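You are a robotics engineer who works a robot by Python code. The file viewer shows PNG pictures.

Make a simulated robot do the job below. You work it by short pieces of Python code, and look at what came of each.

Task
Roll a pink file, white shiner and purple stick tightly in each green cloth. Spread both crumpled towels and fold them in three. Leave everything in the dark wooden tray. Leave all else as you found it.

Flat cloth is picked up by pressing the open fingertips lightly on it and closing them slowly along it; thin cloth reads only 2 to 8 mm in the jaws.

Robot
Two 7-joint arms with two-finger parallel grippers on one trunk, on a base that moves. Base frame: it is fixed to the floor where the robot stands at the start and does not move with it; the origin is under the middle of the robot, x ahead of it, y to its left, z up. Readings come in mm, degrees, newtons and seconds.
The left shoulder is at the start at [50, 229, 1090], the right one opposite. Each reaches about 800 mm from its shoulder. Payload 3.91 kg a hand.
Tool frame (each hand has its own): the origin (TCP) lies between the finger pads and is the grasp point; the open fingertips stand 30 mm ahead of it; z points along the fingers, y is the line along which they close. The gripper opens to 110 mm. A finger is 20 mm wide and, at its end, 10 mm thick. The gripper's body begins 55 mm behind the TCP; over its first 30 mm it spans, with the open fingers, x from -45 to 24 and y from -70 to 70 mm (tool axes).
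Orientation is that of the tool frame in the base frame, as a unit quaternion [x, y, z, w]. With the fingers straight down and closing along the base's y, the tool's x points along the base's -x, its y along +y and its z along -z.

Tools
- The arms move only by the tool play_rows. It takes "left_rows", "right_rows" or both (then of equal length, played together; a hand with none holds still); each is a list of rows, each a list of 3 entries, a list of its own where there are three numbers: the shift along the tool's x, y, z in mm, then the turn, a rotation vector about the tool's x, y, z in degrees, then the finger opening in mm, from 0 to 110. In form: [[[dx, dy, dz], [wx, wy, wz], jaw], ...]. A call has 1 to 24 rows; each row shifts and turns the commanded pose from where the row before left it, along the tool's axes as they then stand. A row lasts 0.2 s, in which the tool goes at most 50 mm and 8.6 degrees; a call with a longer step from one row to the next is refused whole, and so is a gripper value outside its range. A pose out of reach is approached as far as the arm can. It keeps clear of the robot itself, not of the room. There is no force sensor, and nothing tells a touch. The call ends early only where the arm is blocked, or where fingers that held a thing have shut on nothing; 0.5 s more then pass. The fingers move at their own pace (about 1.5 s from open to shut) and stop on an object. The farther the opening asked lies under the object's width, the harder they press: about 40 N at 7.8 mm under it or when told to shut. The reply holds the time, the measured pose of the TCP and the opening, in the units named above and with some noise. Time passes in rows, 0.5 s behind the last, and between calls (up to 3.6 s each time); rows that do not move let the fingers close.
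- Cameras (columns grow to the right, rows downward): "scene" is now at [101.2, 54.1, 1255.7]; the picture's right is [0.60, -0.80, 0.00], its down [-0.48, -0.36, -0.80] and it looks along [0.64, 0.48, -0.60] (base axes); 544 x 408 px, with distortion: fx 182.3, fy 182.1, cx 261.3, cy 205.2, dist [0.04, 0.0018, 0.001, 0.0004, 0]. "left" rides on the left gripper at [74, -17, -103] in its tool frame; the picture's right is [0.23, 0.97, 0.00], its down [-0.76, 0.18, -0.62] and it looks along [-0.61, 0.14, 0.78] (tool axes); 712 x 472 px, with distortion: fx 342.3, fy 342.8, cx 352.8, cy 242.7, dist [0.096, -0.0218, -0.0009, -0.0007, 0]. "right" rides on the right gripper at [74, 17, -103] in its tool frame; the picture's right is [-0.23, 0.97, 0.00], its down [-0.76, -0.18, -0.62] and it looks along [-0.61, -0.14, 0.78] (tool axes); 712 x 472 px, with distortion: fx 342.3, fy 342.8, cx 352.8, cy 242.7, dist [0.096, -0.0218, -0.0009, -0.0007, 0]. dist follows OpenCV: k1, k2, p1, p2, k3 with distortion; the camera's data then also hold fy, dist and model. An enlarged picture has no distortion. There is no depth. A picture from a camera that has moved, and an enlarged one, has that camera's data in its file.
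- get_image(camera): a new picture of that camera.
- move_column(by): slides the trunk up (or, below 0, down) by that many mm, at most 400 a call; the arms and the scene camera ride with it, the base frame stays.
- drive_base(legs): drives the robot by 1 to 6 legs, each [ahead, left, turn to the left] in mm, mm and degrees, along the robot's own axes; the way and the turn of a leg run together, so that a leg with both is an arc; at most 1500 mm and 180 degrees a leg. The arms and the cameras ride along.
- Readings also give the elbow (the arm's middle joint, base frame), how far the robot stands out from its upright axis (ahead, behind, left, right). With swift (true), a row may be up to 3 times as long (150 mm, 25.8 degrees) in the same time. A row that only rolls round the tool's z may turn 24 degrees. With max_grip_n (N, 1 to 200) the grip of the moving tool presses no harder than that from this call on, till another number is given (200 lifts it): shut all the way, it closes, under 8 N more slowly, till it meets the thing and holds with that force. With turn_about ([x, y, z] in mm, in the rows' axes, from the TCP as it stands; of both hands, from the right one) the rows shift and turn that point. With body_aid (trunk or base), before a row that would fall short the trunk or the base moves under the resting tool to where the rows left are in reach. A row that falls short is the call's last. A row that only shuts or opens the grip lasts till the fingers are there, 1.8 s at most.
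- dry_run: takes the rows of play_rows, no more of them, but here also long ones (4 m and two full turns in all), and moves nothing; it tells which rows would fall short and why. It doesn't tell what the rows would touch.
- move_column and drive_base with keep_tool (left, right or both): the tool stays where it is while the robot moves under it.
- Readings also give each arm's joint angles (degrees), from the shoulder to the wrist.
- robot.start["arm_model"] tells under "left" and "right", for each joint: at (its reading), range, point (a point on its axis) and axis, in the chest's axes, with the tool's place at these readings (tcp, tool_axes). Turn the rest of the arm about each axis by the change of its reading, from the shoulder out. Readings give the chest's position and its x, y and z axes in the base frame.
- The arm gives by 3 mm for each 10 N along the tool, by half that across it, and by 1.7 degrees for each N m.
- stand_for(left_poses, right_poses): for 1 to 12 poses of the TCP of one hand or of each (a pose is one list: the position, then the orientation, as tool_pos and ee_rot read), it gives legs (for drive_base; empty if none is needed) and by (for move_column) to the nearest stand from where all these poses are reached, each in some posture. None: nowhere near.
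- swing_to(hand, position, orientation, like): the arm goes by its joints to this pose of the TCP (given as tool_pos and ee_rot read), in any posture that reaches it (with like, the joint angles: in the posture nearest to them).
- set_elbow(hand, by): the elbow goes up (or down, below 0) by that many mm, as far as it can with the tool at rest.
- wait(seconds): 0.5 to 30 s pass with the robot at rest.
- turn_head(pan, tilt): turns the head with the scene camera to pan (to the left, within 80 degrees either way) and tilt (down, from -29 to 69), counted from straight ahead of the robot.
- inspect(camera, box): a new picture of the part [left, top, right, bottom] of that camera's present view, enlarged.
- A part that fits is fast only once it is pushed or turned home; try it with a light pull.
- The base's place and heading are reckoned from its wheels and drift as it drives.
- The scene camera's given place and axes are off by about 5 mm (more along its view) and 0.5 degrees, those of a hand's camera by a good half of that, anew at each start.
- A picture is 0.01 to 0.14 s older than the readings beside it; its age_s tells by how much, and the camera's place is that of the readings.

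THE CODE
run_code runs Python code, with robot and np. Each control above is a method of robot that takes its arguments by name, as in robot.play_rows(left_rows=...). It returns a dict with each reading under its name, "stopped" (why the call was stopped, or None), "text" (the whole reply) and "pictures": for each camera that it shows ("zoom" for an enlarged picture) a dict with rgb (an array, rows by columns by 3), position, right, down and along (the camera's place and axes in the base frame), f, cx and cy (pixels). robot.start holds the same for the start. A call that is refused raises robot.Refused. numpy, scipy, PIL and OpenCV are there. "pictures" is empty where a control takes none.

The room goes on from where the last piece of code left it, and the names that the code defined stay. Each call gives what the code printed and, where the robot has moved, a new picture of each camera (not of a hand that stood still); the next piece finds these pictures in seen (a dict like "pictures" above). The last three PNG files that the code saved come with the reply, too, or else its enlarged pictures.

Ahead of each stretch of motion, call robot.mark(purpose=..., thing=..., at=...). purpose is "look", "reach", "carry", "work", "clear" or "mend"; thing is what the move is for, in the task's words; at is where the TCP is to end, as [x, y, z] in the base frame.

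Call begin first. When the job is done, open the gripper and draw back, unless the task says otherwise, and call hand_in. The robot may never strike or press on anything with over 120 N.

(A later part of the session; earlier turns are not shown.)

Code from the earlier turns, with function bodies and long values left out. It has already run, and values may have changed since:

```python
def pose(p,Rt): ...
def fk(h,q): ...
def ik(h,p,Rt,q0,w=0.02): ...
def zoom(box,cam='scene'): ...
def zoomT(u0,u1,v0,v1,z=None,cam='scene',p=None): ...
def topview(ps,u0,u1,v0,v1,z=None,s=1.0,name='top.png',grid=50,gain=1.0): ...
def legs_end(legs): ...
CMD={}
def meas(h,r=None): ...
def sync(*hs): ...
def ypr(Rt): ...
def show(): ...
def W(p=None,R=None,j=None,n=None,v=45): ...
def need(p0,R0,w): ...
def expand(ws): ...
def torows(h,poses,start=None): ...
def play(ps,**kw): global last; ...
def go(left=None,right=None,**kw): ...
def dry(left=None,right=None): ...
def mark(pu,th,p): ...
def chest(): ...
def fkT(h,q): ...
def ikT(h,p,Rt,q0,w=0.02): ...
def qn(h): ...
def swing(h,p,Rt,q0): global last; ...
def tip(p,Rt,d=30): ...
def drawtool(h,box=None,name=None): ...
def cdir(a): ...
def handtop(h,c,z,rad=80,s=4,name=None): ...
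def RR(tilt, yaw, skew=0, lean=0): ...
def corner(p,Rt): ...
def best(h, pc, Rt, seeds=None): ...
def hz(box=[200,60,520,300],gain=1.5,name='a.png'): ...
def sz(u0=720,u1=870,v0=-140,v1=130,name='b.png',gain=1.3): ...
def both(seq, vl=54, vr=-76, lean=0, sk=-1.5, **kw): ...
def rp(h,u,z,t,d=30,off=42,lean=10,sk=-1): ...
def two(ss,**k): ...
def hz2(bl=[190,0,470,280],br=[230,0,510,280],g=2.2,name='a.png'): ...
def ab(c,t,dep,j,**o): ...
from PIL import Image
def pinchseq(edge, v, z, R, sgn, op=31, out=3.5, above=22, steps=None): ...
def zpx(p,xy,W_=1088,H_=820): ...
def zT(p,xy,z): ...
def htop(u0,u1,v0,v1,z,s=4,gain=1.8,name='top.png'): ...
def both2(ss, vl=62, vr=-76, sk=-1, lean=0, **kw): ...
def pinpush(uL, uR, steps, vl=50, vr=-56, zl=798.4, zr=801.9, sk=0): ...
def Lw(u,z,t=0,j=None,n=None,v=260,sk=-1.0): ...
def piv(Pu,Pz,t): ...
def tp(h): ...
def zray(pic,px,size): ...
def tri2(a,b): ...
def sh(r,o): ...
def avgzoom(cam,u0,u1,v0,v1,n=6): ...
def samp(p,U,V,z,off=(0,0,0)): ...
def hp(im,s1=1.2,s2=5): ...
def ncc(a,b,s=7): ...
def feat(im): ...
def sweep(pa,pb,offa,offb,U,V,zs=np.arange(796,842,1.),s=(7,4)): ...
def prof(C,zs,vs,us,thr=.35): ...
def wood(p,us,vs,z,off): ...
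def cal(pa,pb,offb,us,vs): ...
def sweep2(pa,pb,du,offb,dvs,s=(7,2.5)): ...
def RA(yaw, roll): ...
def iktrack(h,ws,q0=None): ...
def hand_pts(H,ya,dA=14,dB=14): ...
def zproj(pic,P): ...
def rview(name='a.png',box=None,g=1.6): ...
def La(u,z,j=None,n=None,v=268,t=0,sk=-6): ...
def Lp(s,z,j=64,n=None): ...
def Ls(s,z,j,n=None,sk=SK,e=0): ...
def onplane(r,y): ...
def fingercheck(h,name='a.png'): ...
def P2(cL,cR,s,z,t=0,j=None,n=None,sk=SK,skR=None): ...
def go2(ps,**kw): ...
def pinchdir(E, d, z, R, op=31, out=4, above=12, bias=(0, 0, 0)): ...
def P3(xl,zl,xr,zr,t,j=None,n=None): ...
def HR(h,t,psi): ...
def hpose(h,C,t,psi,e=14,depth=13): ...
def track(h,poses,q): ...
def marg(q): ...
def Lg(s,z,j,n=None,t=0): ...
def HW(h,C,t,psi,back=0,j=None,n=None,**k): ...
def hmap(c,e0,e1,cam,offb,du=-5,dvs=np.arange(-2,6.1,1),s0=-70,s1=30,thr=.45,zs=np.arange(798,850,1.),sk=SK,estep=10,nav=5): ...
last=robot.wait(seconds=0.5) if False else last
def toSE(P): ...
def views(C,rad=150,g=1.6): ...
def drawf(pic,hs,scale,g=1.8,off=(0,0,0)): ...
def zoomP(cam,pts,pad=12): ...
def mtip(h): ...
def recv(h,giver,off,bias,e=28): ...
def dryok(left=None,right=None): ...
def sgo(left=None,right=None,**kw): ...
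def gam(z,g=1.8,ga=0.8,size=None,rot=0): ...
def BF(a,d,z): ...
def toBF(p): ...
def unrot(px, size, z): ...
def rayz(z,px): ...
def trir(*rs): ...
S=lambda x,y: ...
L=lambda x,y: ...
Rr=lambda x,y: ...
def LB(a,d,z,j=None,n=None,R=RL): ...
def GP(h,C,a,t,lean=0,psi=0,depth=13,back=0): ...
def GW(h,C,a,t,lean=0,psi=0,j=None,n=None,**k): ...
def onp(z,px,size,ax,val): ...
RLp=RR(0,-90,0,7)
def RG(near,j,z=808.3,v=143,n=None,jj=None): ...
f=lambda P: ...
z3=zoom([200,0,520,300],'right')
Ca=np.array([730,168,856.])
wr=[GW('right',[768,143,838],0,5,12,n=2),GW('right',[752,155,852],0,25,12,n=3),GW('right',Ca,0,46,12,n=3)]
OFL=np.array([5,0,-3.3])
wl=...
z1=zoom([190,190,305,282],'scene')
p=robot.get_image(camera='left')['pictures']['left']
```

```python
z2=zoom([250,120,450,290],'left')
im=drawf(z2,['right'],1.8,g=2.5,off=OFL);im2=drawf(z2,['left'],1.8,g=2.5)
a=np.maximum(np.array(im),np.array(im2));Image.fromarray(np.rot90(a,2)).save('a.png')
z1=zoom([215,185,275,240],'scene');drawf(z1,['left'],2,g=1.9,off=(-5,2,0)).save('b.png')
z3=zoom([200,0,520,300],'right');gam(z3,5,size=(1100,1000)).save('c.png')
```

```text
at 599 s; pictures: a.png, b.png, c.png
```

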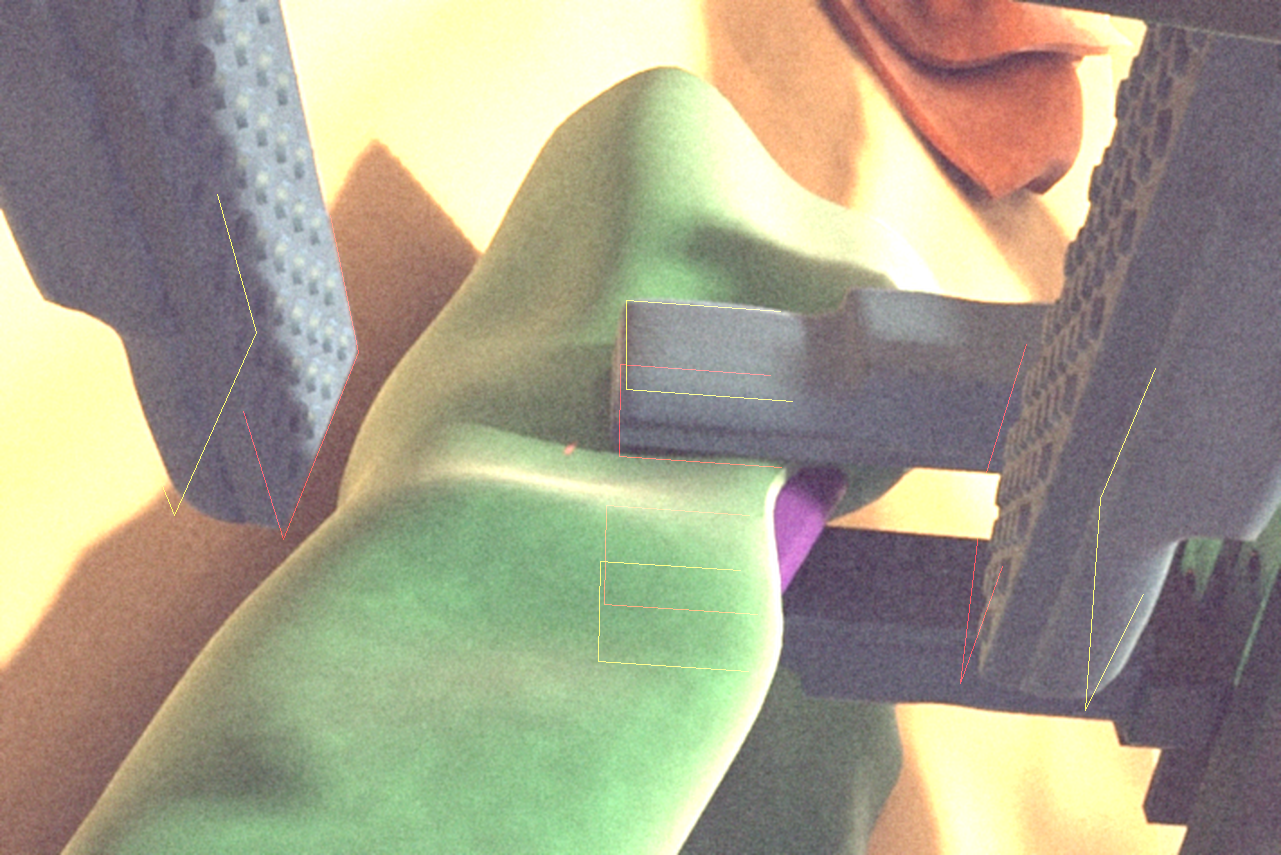

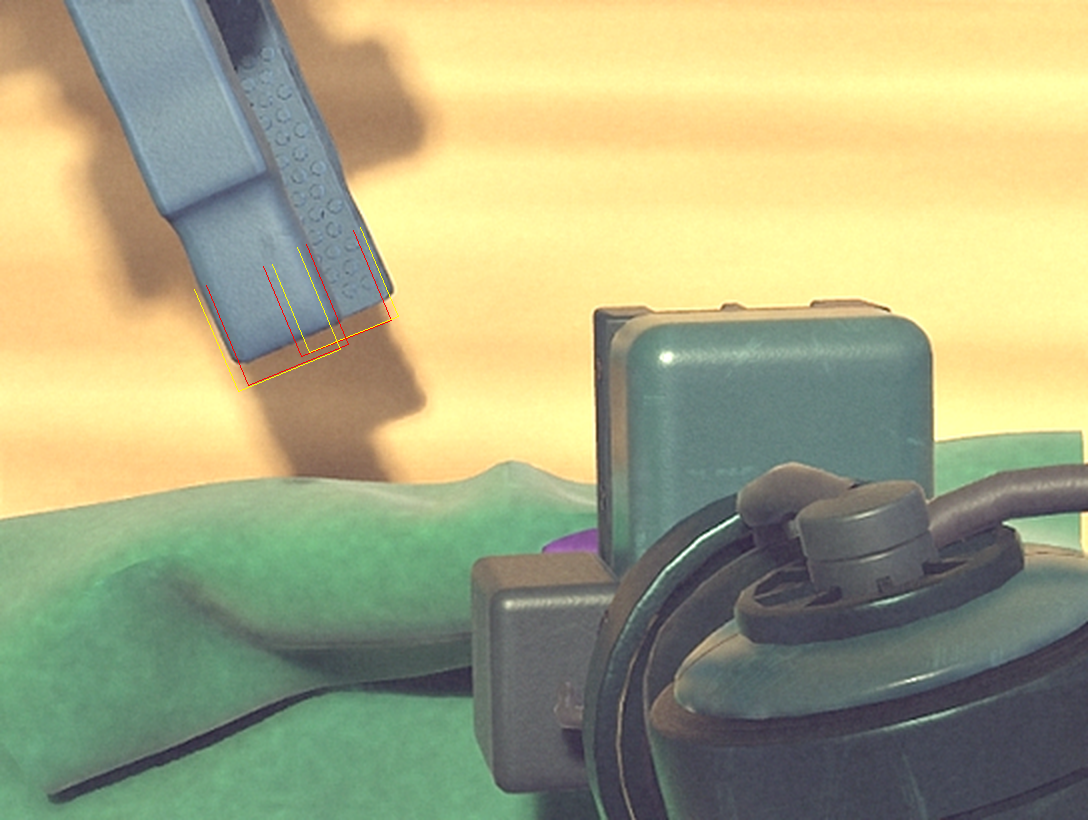

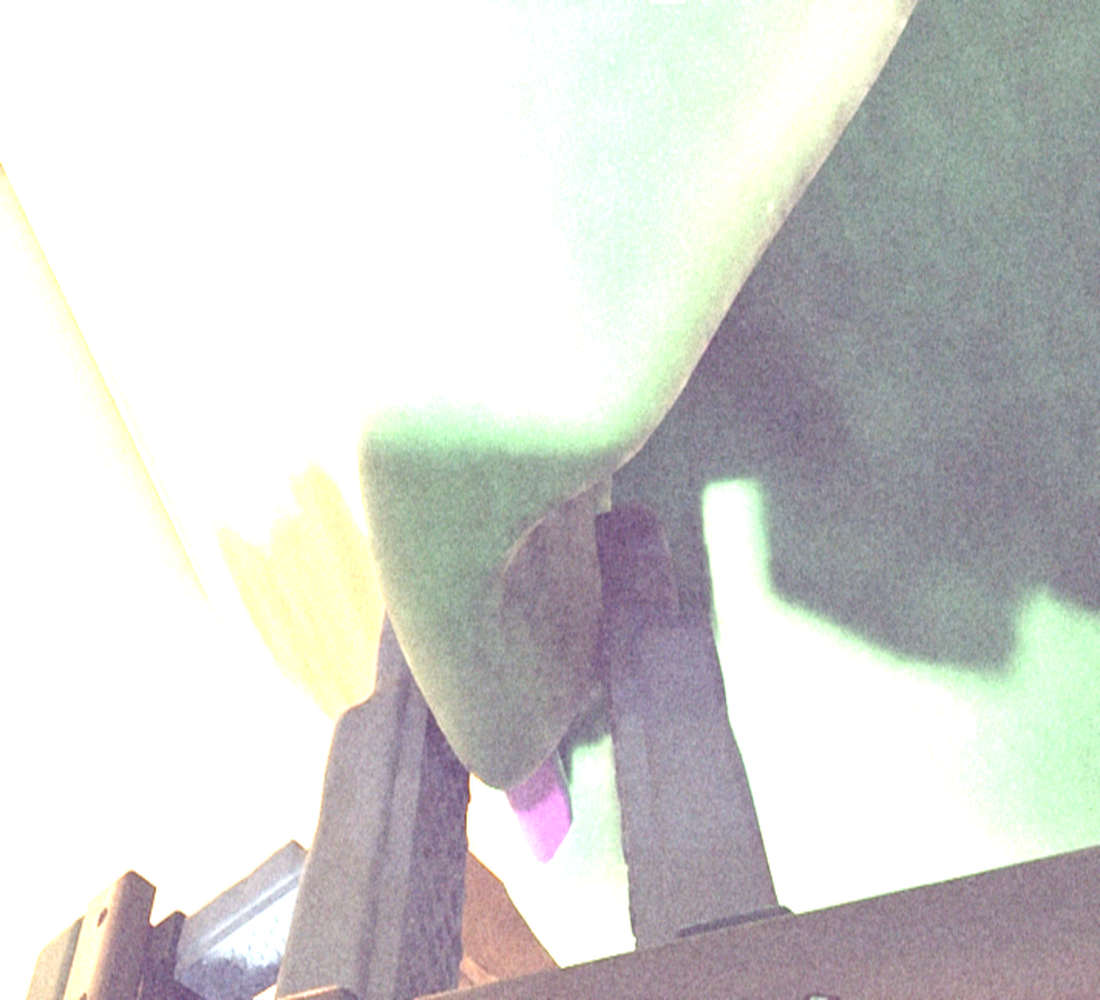

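```python
zr=CMD['right'][1][:,2].copy();zr[1]=0;zr/=np.linalg.norm(zr)
Cl=Ca+OFL+2.5*zr
wl=[GW('left',Cl,41,-44,22,j=58,back=30,n=2),GW('left',Cl,40,-44,22,j=58,back=-1,n=3),GW('left',Cl,40,-44,22,j=42,back=-1,n=2),W(j=24,n=4)]
mark('reach','green cloth',wl[1]['p'])
sgo(left=wl,max_grip_n=5);show()
z1=zoom([190,190,305,282],'scene');gam(z1,1.9,size=(1200,900)).save('a.png')
z2=zoom([200,0,560,310],'left');gam(z2,2.8,size=(1200,1000),rot=2).save('b.png')
```

```text
left [747.  214.8 861.6] ypr [-74.4  15.5 -46.2] gap 26.8 err [-0.1  0.8 -0. ] q [  65.   20.  -73.   62.  112. -102.  -38.] elb [ 628.  463. 1017.]
right [717.8 164.3 867.6] ypr [ 98.9   8.2 -46.3] gap 21.8 err [-0.3 -0.1  0. ] q [  73.   19. -103.  120.   19.  -82.   14.] elb [ 633. -168. 1046.]
t 603.4 stopped None chest [ 302.5  148.8 1136.4]
at 603 s; pictures: scene, left, a.png, b.png
```

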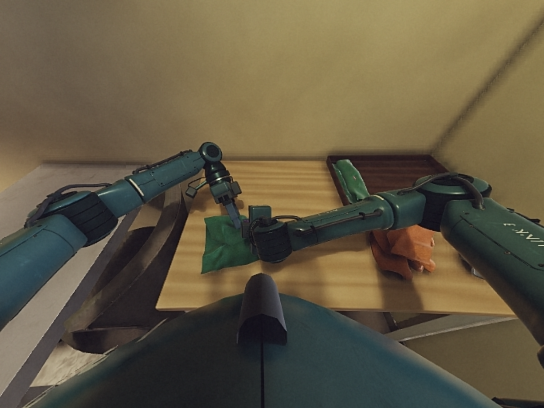

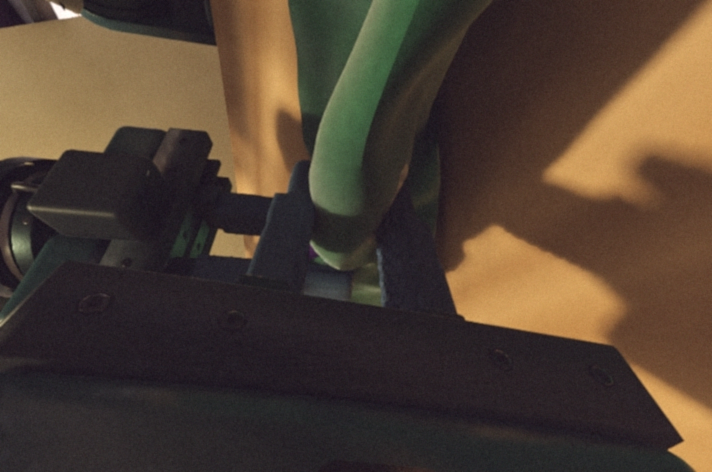

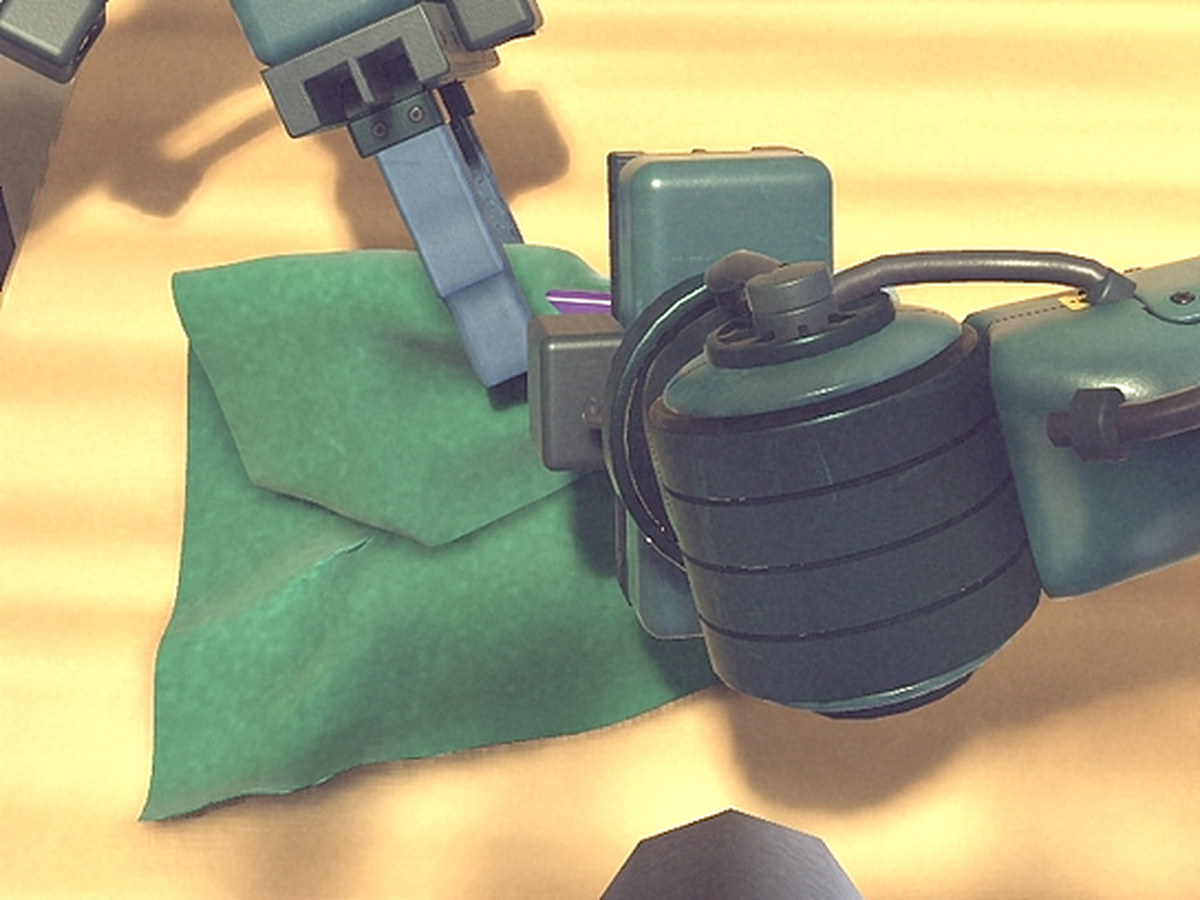

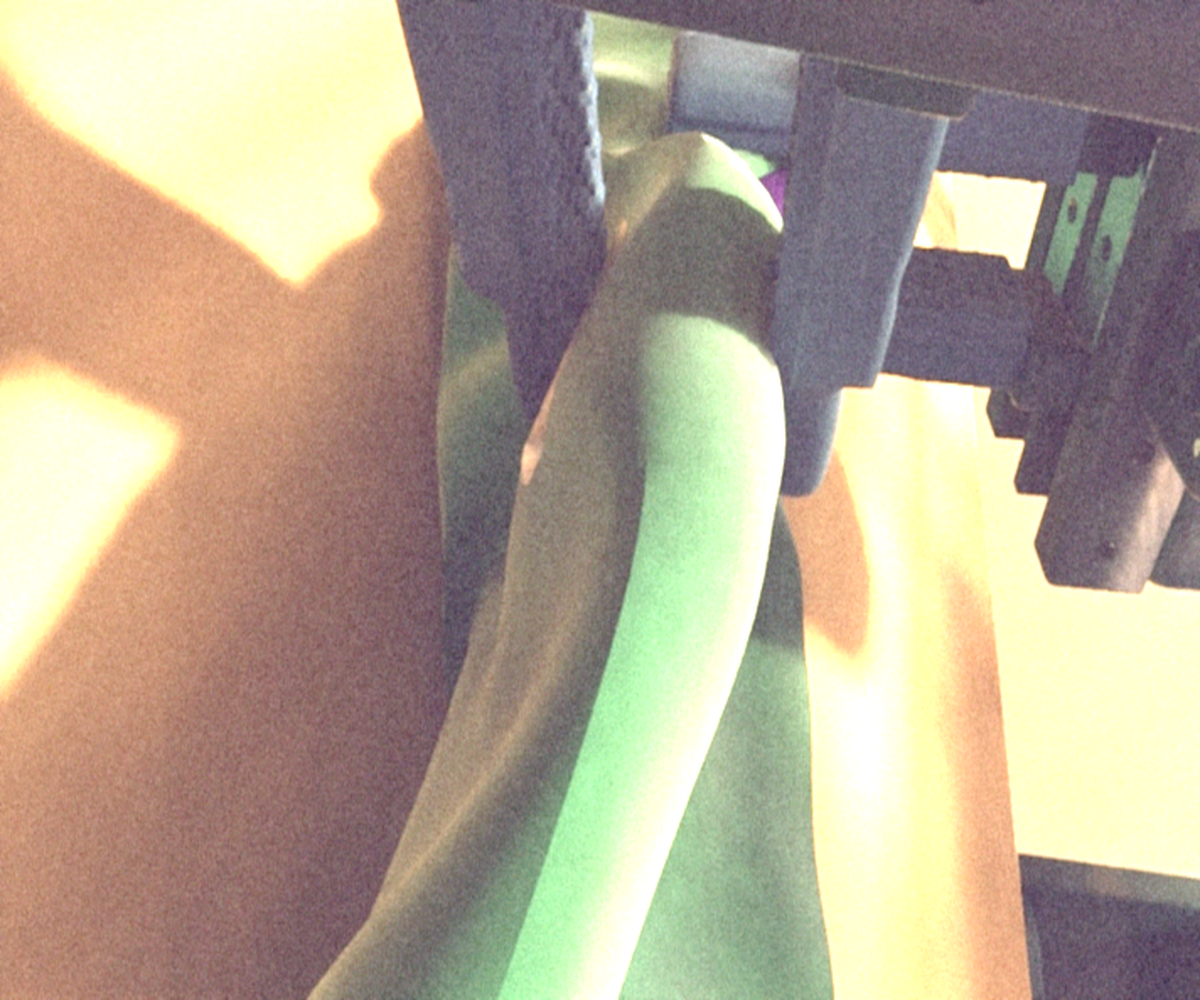

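```python
z3=zoom([200,0,712,340],'right');gam(z3,4,size=(1300,870)).save('c.png')
z1=zoom([200,195,265,270],'scene');gam(z1,2.0,size=(1200,900)).save('a.png')
z2=zoom([290,130,450,300],'left');gam(z2,4,size=(1200,900),rot=2).save('b.png')
```

```text
at 603 s; pictures: c.png, a.png, b.png
```

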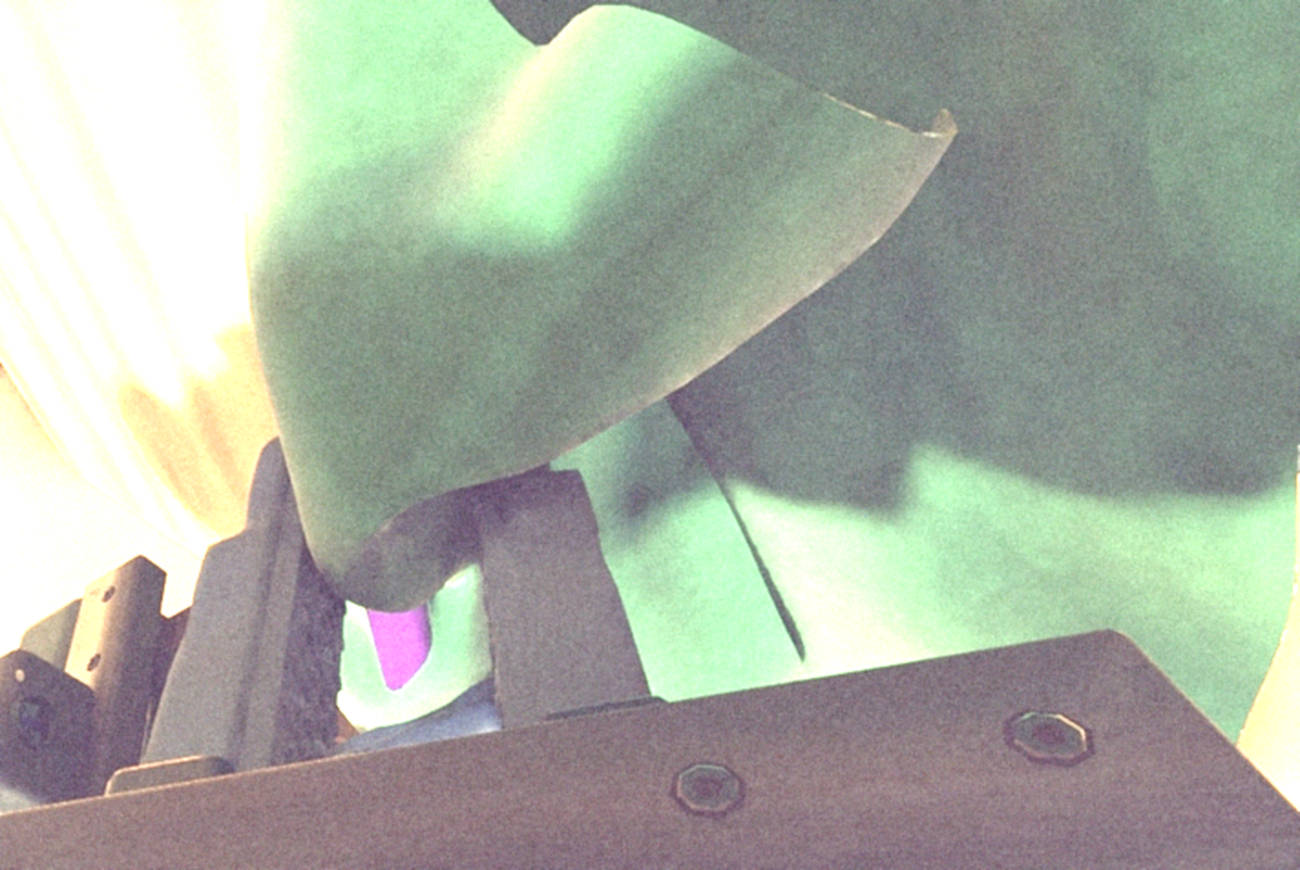

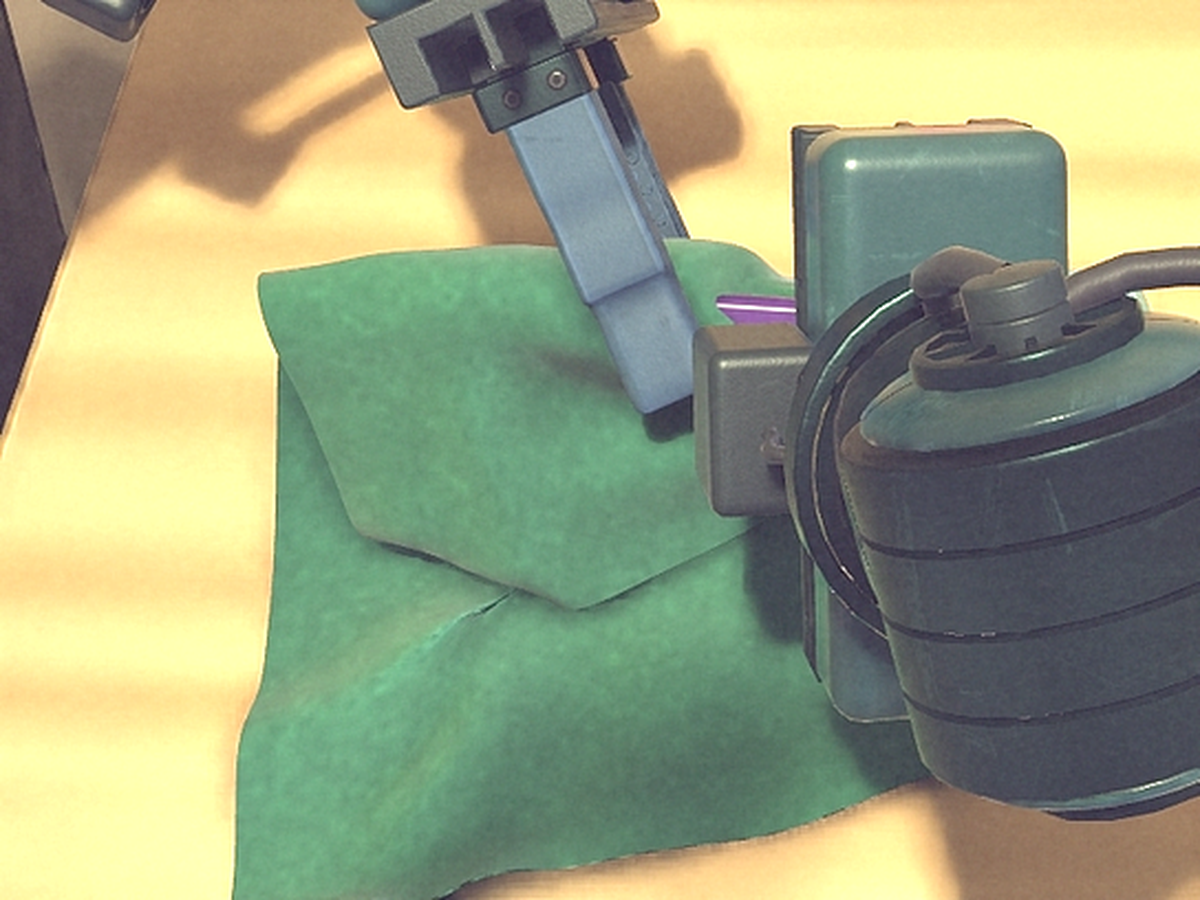

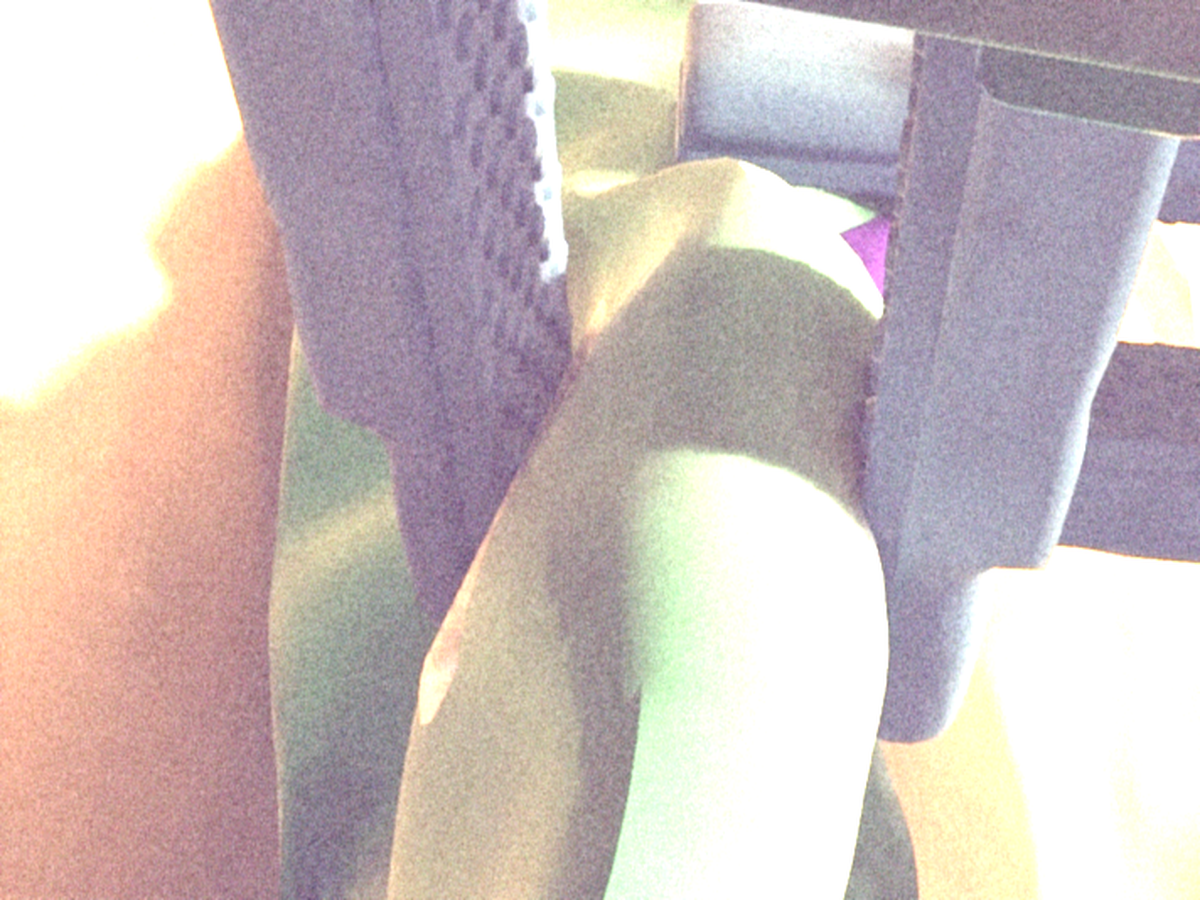

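```python
mark('clear','green cloth',GP('right',Ca,-15,46,15,back=70)[0])
sgo(right=[W(j=44,n=3),GW('right',Ca,-3,46,13,j=44,back=35,n=2),GW('right',Ca,-22,44,18,j=50,back=72,n=2)])
print(last['left_finger_gap'])
Cb=np.array([720,165,855.])
wl=[GW('left',(Cl+Cb)/2,40,0,22,back=-1),GW('left',Cb,40,46,22,back=-1)]
wr=[GW('right',Cb-OFL,-55,0,28,j=58,back=80),GW('right',Cb-OFL,-38,-44,22,j=58,back=62)]
iktrack('left',wl);iktrack('right',wr)
mark('work','green cloth',wl[-1]['p'])
sgo(left=wl,right=wr);show()
z1=zoom([200,185,320,282],'scene');gam(z1,1.9,size=(1200,900)).save('a.png')
p=robot.get_image(camera='right')['pictures']['right'];gam(p,2.5,size=(1424,944),rot=2).save('b.png')
z2=zoom([150,0,600,310],'left');gam(z2,3.2,size=(1200,800),rot=2).save('c.png')
```

```text
26.5
left [728. 212. 868.] [ 63.  38. -74. 107.  79. -75. -25.] (np.float64(0.002632322659702082),)
left [709. 211. 865.] [ 48.  45. -81. 131.  11. -66.  -7.] (np.float64(0.003966632943061974),)
right [715.  64. 944.] [ 81.  46. -84. 113.  96. -66. -26.] (np.float64(0.003991190378379023),)
right [766.  97. 911.] [  77.   16.  -85.   56.  124. -101.  -39.] (np.float64(0.005413643875588204),)
left [708.8 212.4 865. ] ypr [-106.3   15.3   48.2] gap 26.8 err [-0.5  1.4 -0.3] q [ 53.  46. -85. 132.  11. -65.  -4.] elb [542. 582. 996.]
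right [766.2  98.3 910.8] ypr [74.3 15.5 46.4] gap 58.0 err [ 0.3  0.9 -0.2] q [  79.   15.  -89.   55.  128. -100.  -40.] elb [ 648. -147. 1079.]
t 608.8 stopped None chest [ 302.2  148.8 1135.7]
at 609 s; pictures: scene, right, left, a.png, b.png, c.png
```

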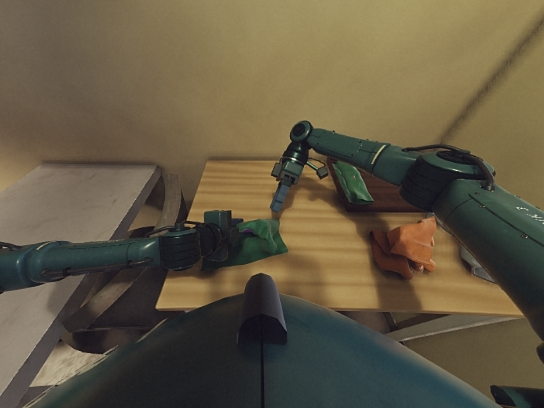

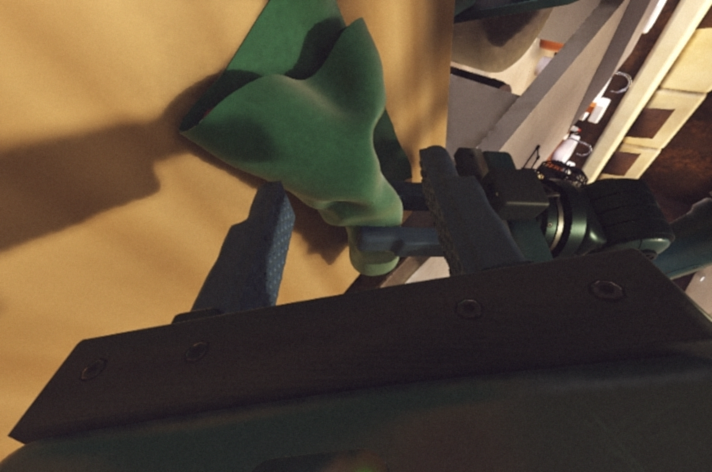

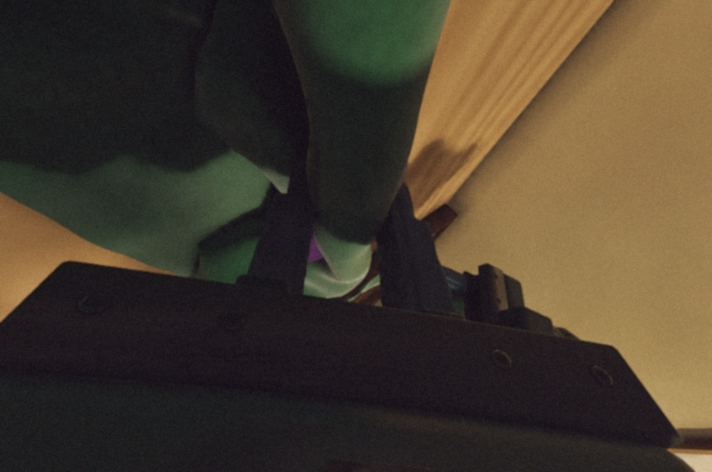

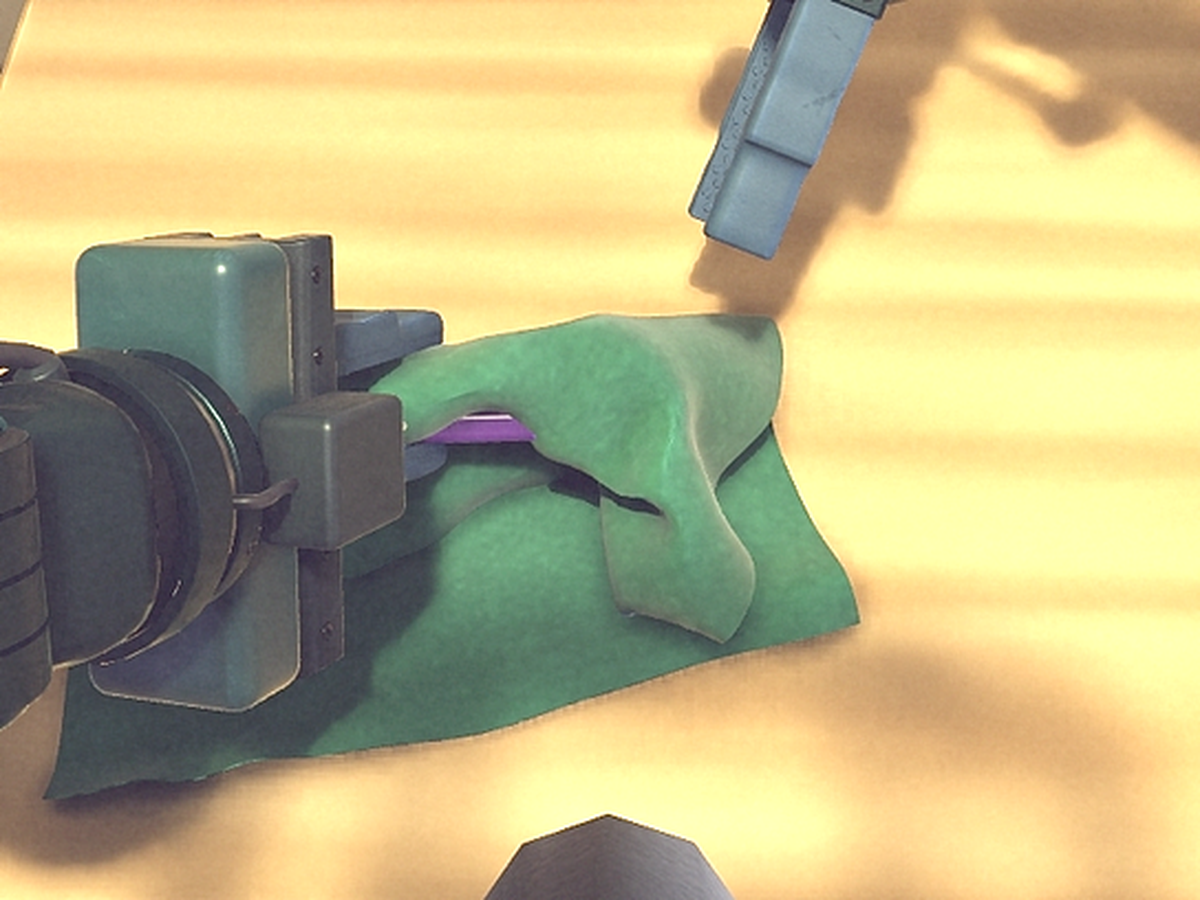

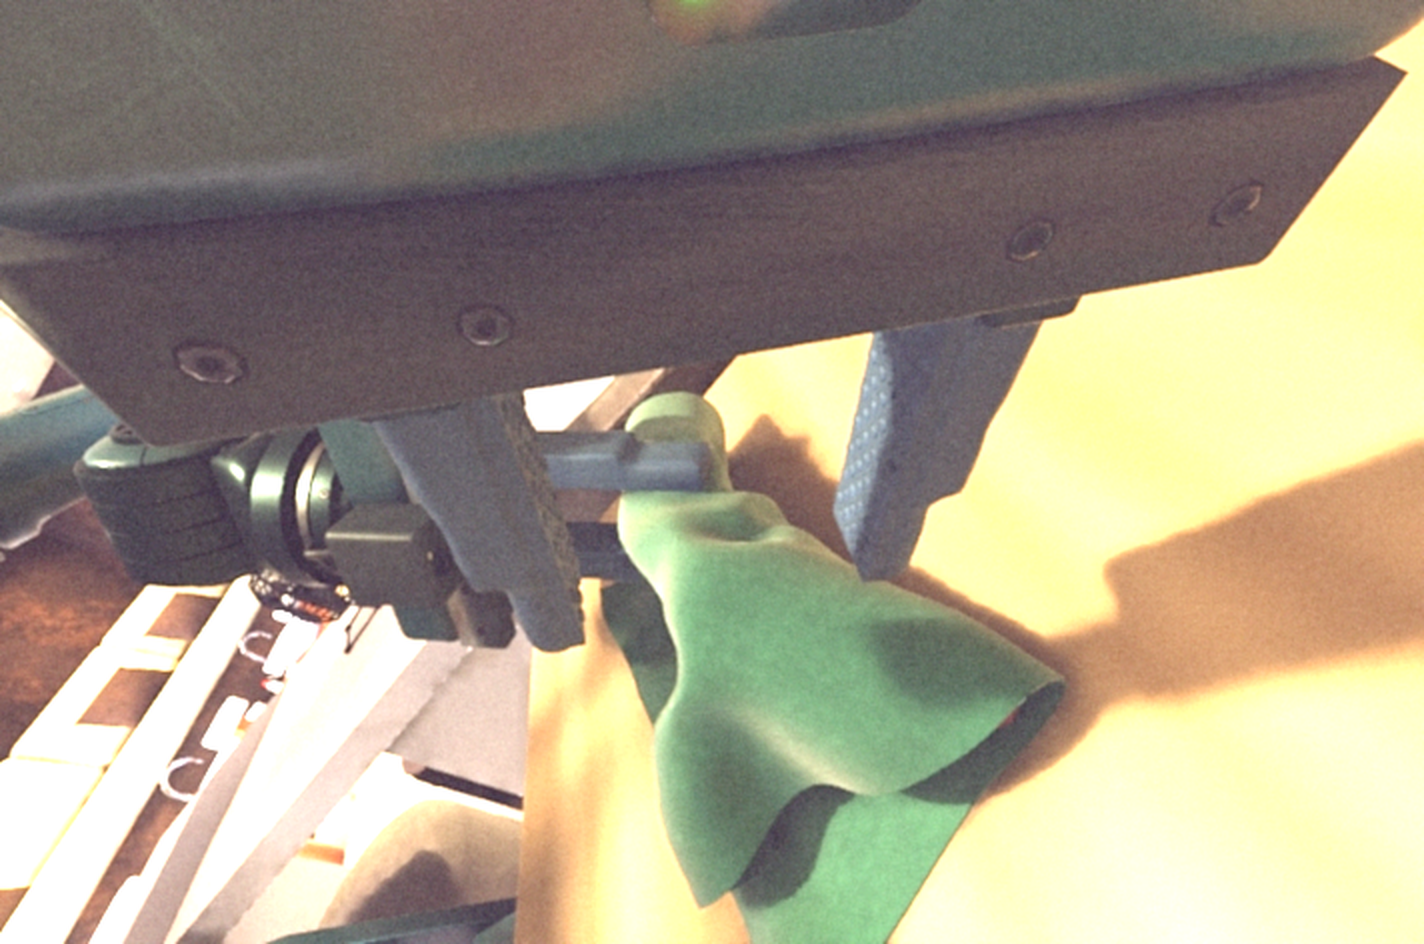

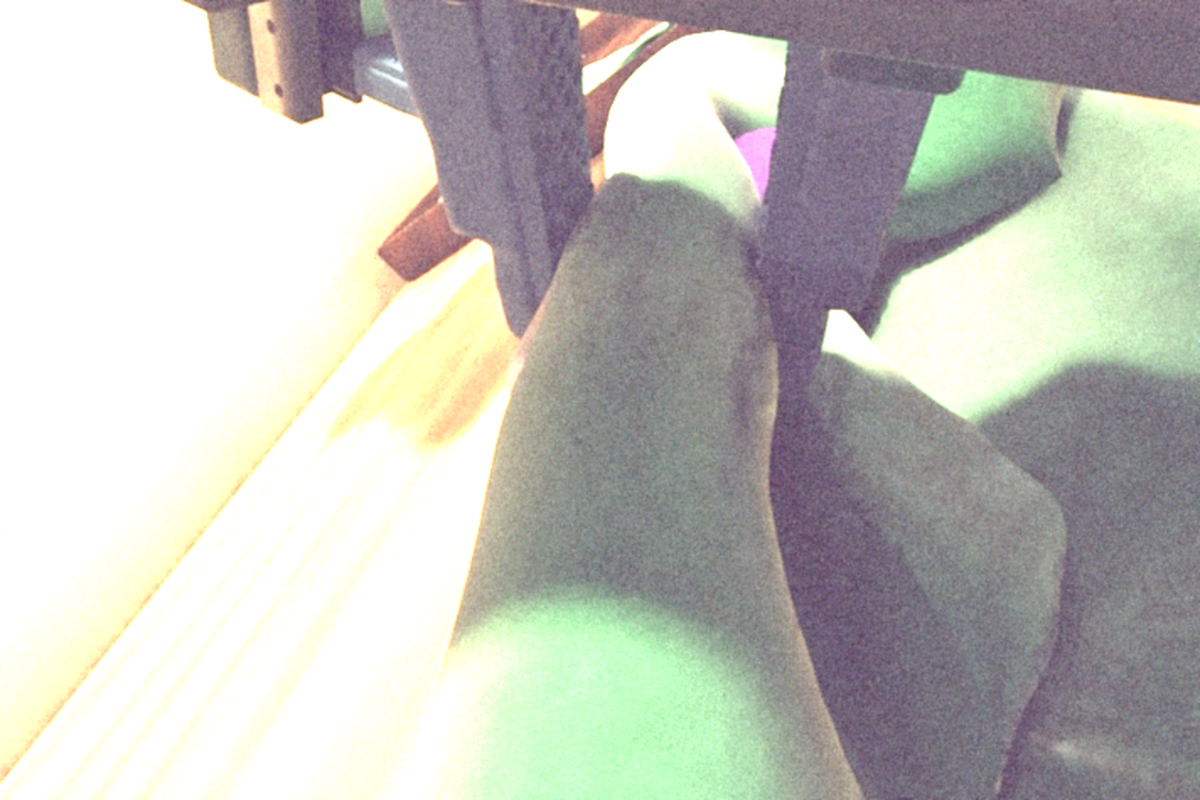

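```python
z3=zoom([160,0,430,290],'right');gam(z3,3,size=(1100,1100),rot=2).save('b.png')
z1=zoom([230,205,295,265],'scene');gam(z1,2.0,size=(1200,900)).save('a.png')
z4=zoom([175,85,255,145],'right');gam(z4,6,size=(1000,750),rot=2).save('c.png')
```

```text
at 609 s; pictures: b.png, a.png, c.png
```

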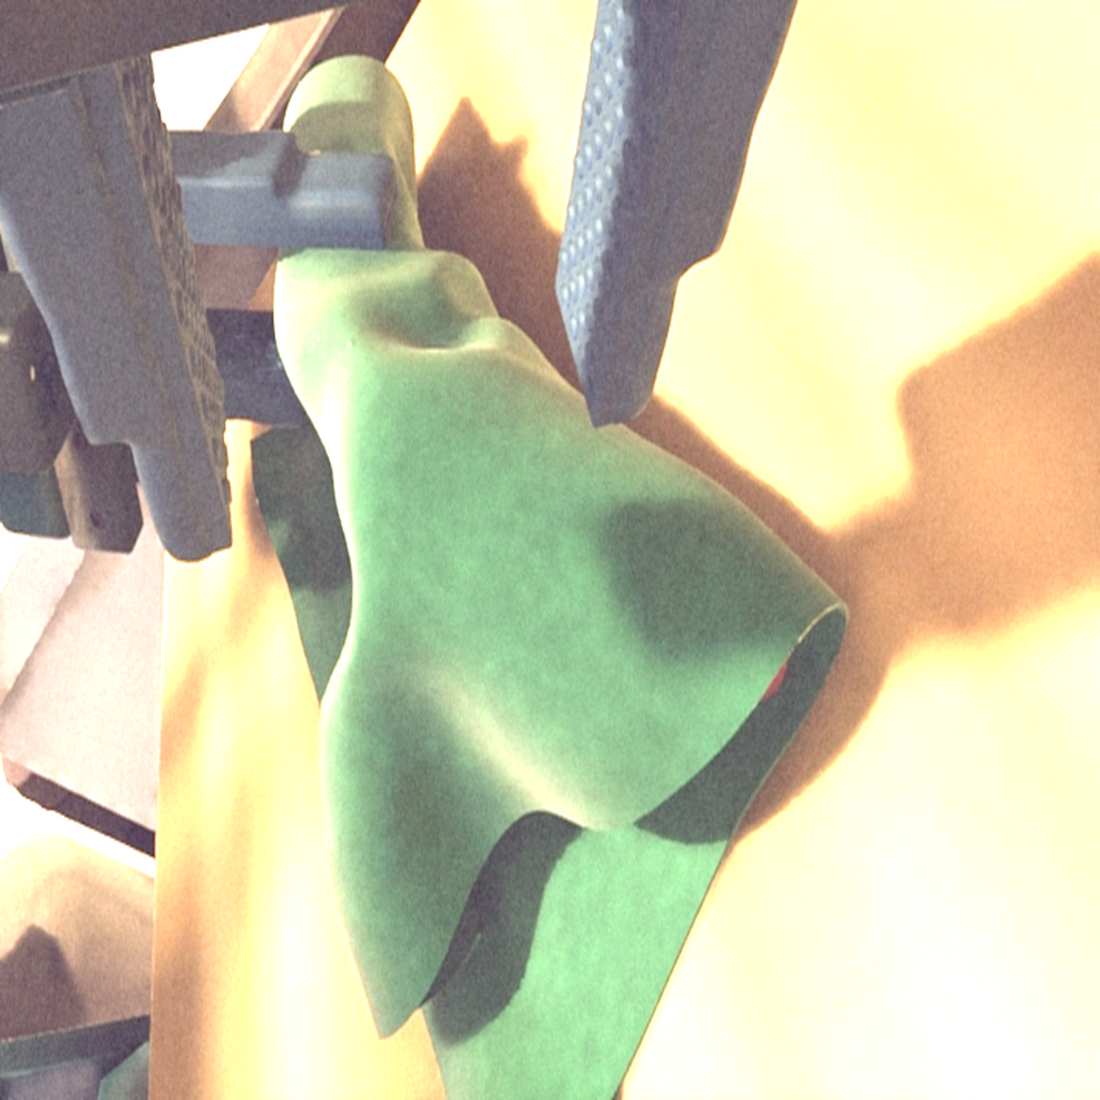

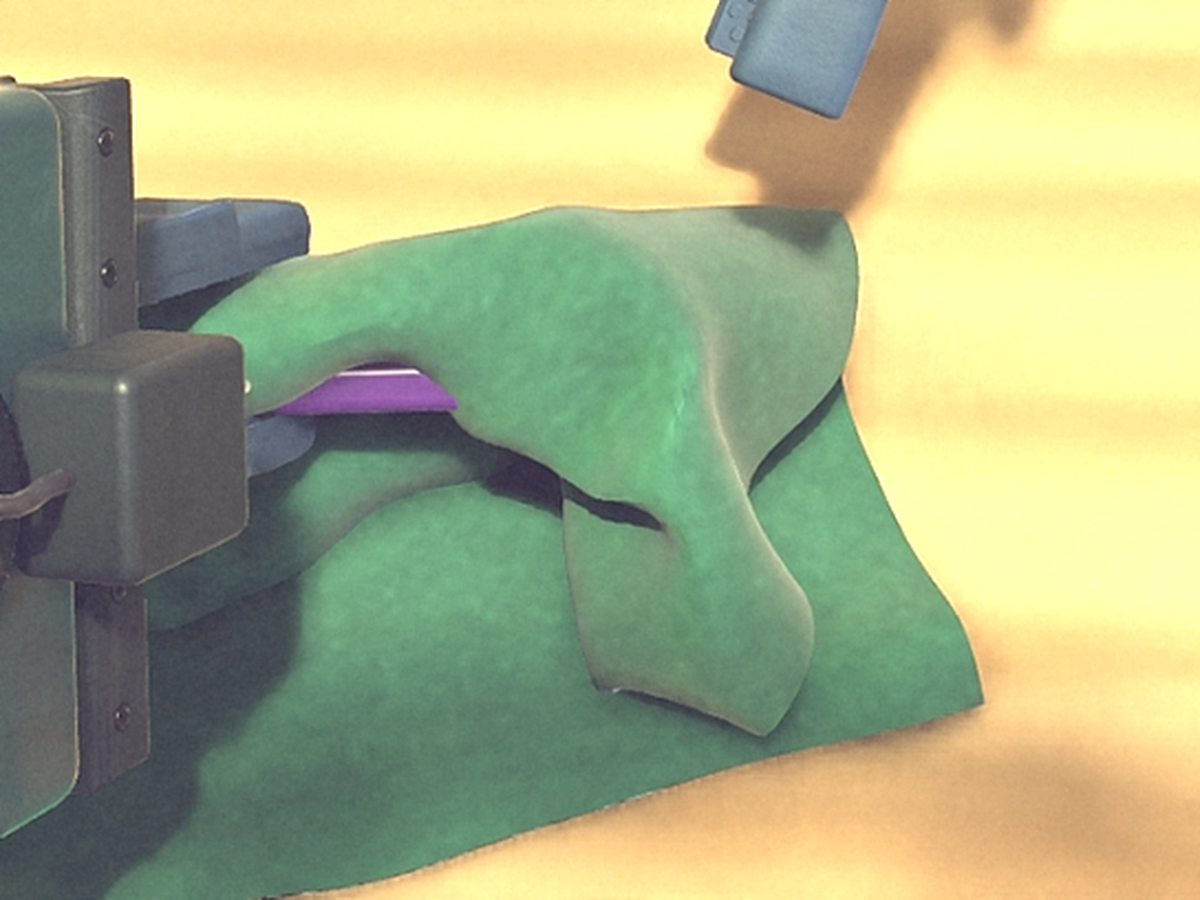

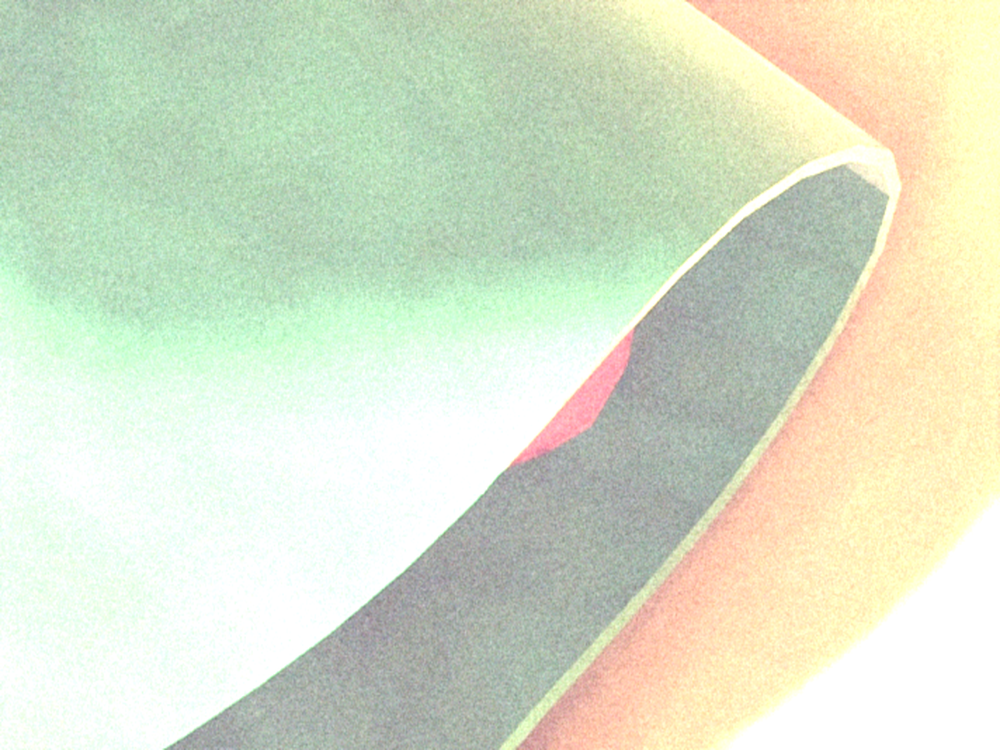

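```python
SA=(1200,900);SB=(1100,1100)
S=lambda x,y:zray(z1,(x,y),SA);Rr=lambda x,y:zray(z3,(1100-x,1100-y),SB)
for nm,rs in dict(corner=(S(765,737),Rr(390,1037)),arch=(S(812,630),Rr(535,812)),valley=(S(750,490),Rr(625,826)),fold=(S(850,225),Rr(842,607)),top=(S(690,370),Rr(345,660))).items():
    p,e=trir(*rs);print(nm,p.round(),e)
for nm,px,zz in(('tailR',(983,705),801),('earL',(600,688),803),('earL2',(565,490),810)): print(nm,onp(z1,px,SA,2,zz).round())
print(onp(z4,(1000-590,750-420),(1000,750),2,808).round(),mtip('left'))
```

```text
corner [652. 110. 814.] [1.2, 1.2]
arch [691. 109. 802.] [12.7, 12.7]
valley [715. 108. 798.] [1.4, 1.4]
fold [773.  87. 815.] [2.3, 2.3]
top [700. 123. 863.] [1.0, 1.0]
tailR [666.  67. 801.]
earL [669. 141. 803.]
earL2 [709. 147. 810.]
[757.  94. 808.] [728.8 201.  845.7]
at 609 s; pictures: none, as the robot has not moved
```

```python
RV=lambda h,t=0,lean=0,sk=0:RR(t,-90 if h=='left' else 90,sk,lean)
wr=[W(tip([765,40,905],RV('right',-25,20)),RV('right',-25,20),45),W(tip([715,20,890],RV('right',0,10)),RV('right',0,10),32),W()]
wl=[GW('left',[735,165,858],40,25,22,back=-1),GW('left',[790,158,845],40,0,22,back=-1,n=4),GW('left',[835,152,824],40,-14,22,back=-1,n=3)]
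mark('mend','green cloth',wl[-1]['p'])
sgo(left=wl,right=wr)
wl=[W(j=55,n=3),GW('left',[835,152,824],48,-12,20,back=50,j=55,n=2),W(tip([740,270,890],RV('left',0,10)),RV('left',0,10),32)]
sgo(left=wl);show()
z1=zoom([200,170,320,260],'scene');gam(z1,1.9,size=(1200,900)).save('a.png')
```

```text
left [739.1 276.6 919.5] ypr [-89.9   9.9   0.4] gap 41.1 err [-0.9  1.4 -0. ] q [ 76.  43. -78. 108.  85. -86. -25.] elb [ 591.  571. 1083.]
right [714.8  15.2 919.4] ypr [89.9 10.1 -0. ] gap 33.0 err [-0.2  0.4 -0.1] q [ 90.  44. -96. 113.  92. -75. -23.] elb [ 582. -287. 1135.]
t 614.0 stopped None chest [ 302.4  148.7 1136.4]
at 614 s; pictures: scene, right, left, a.png
```

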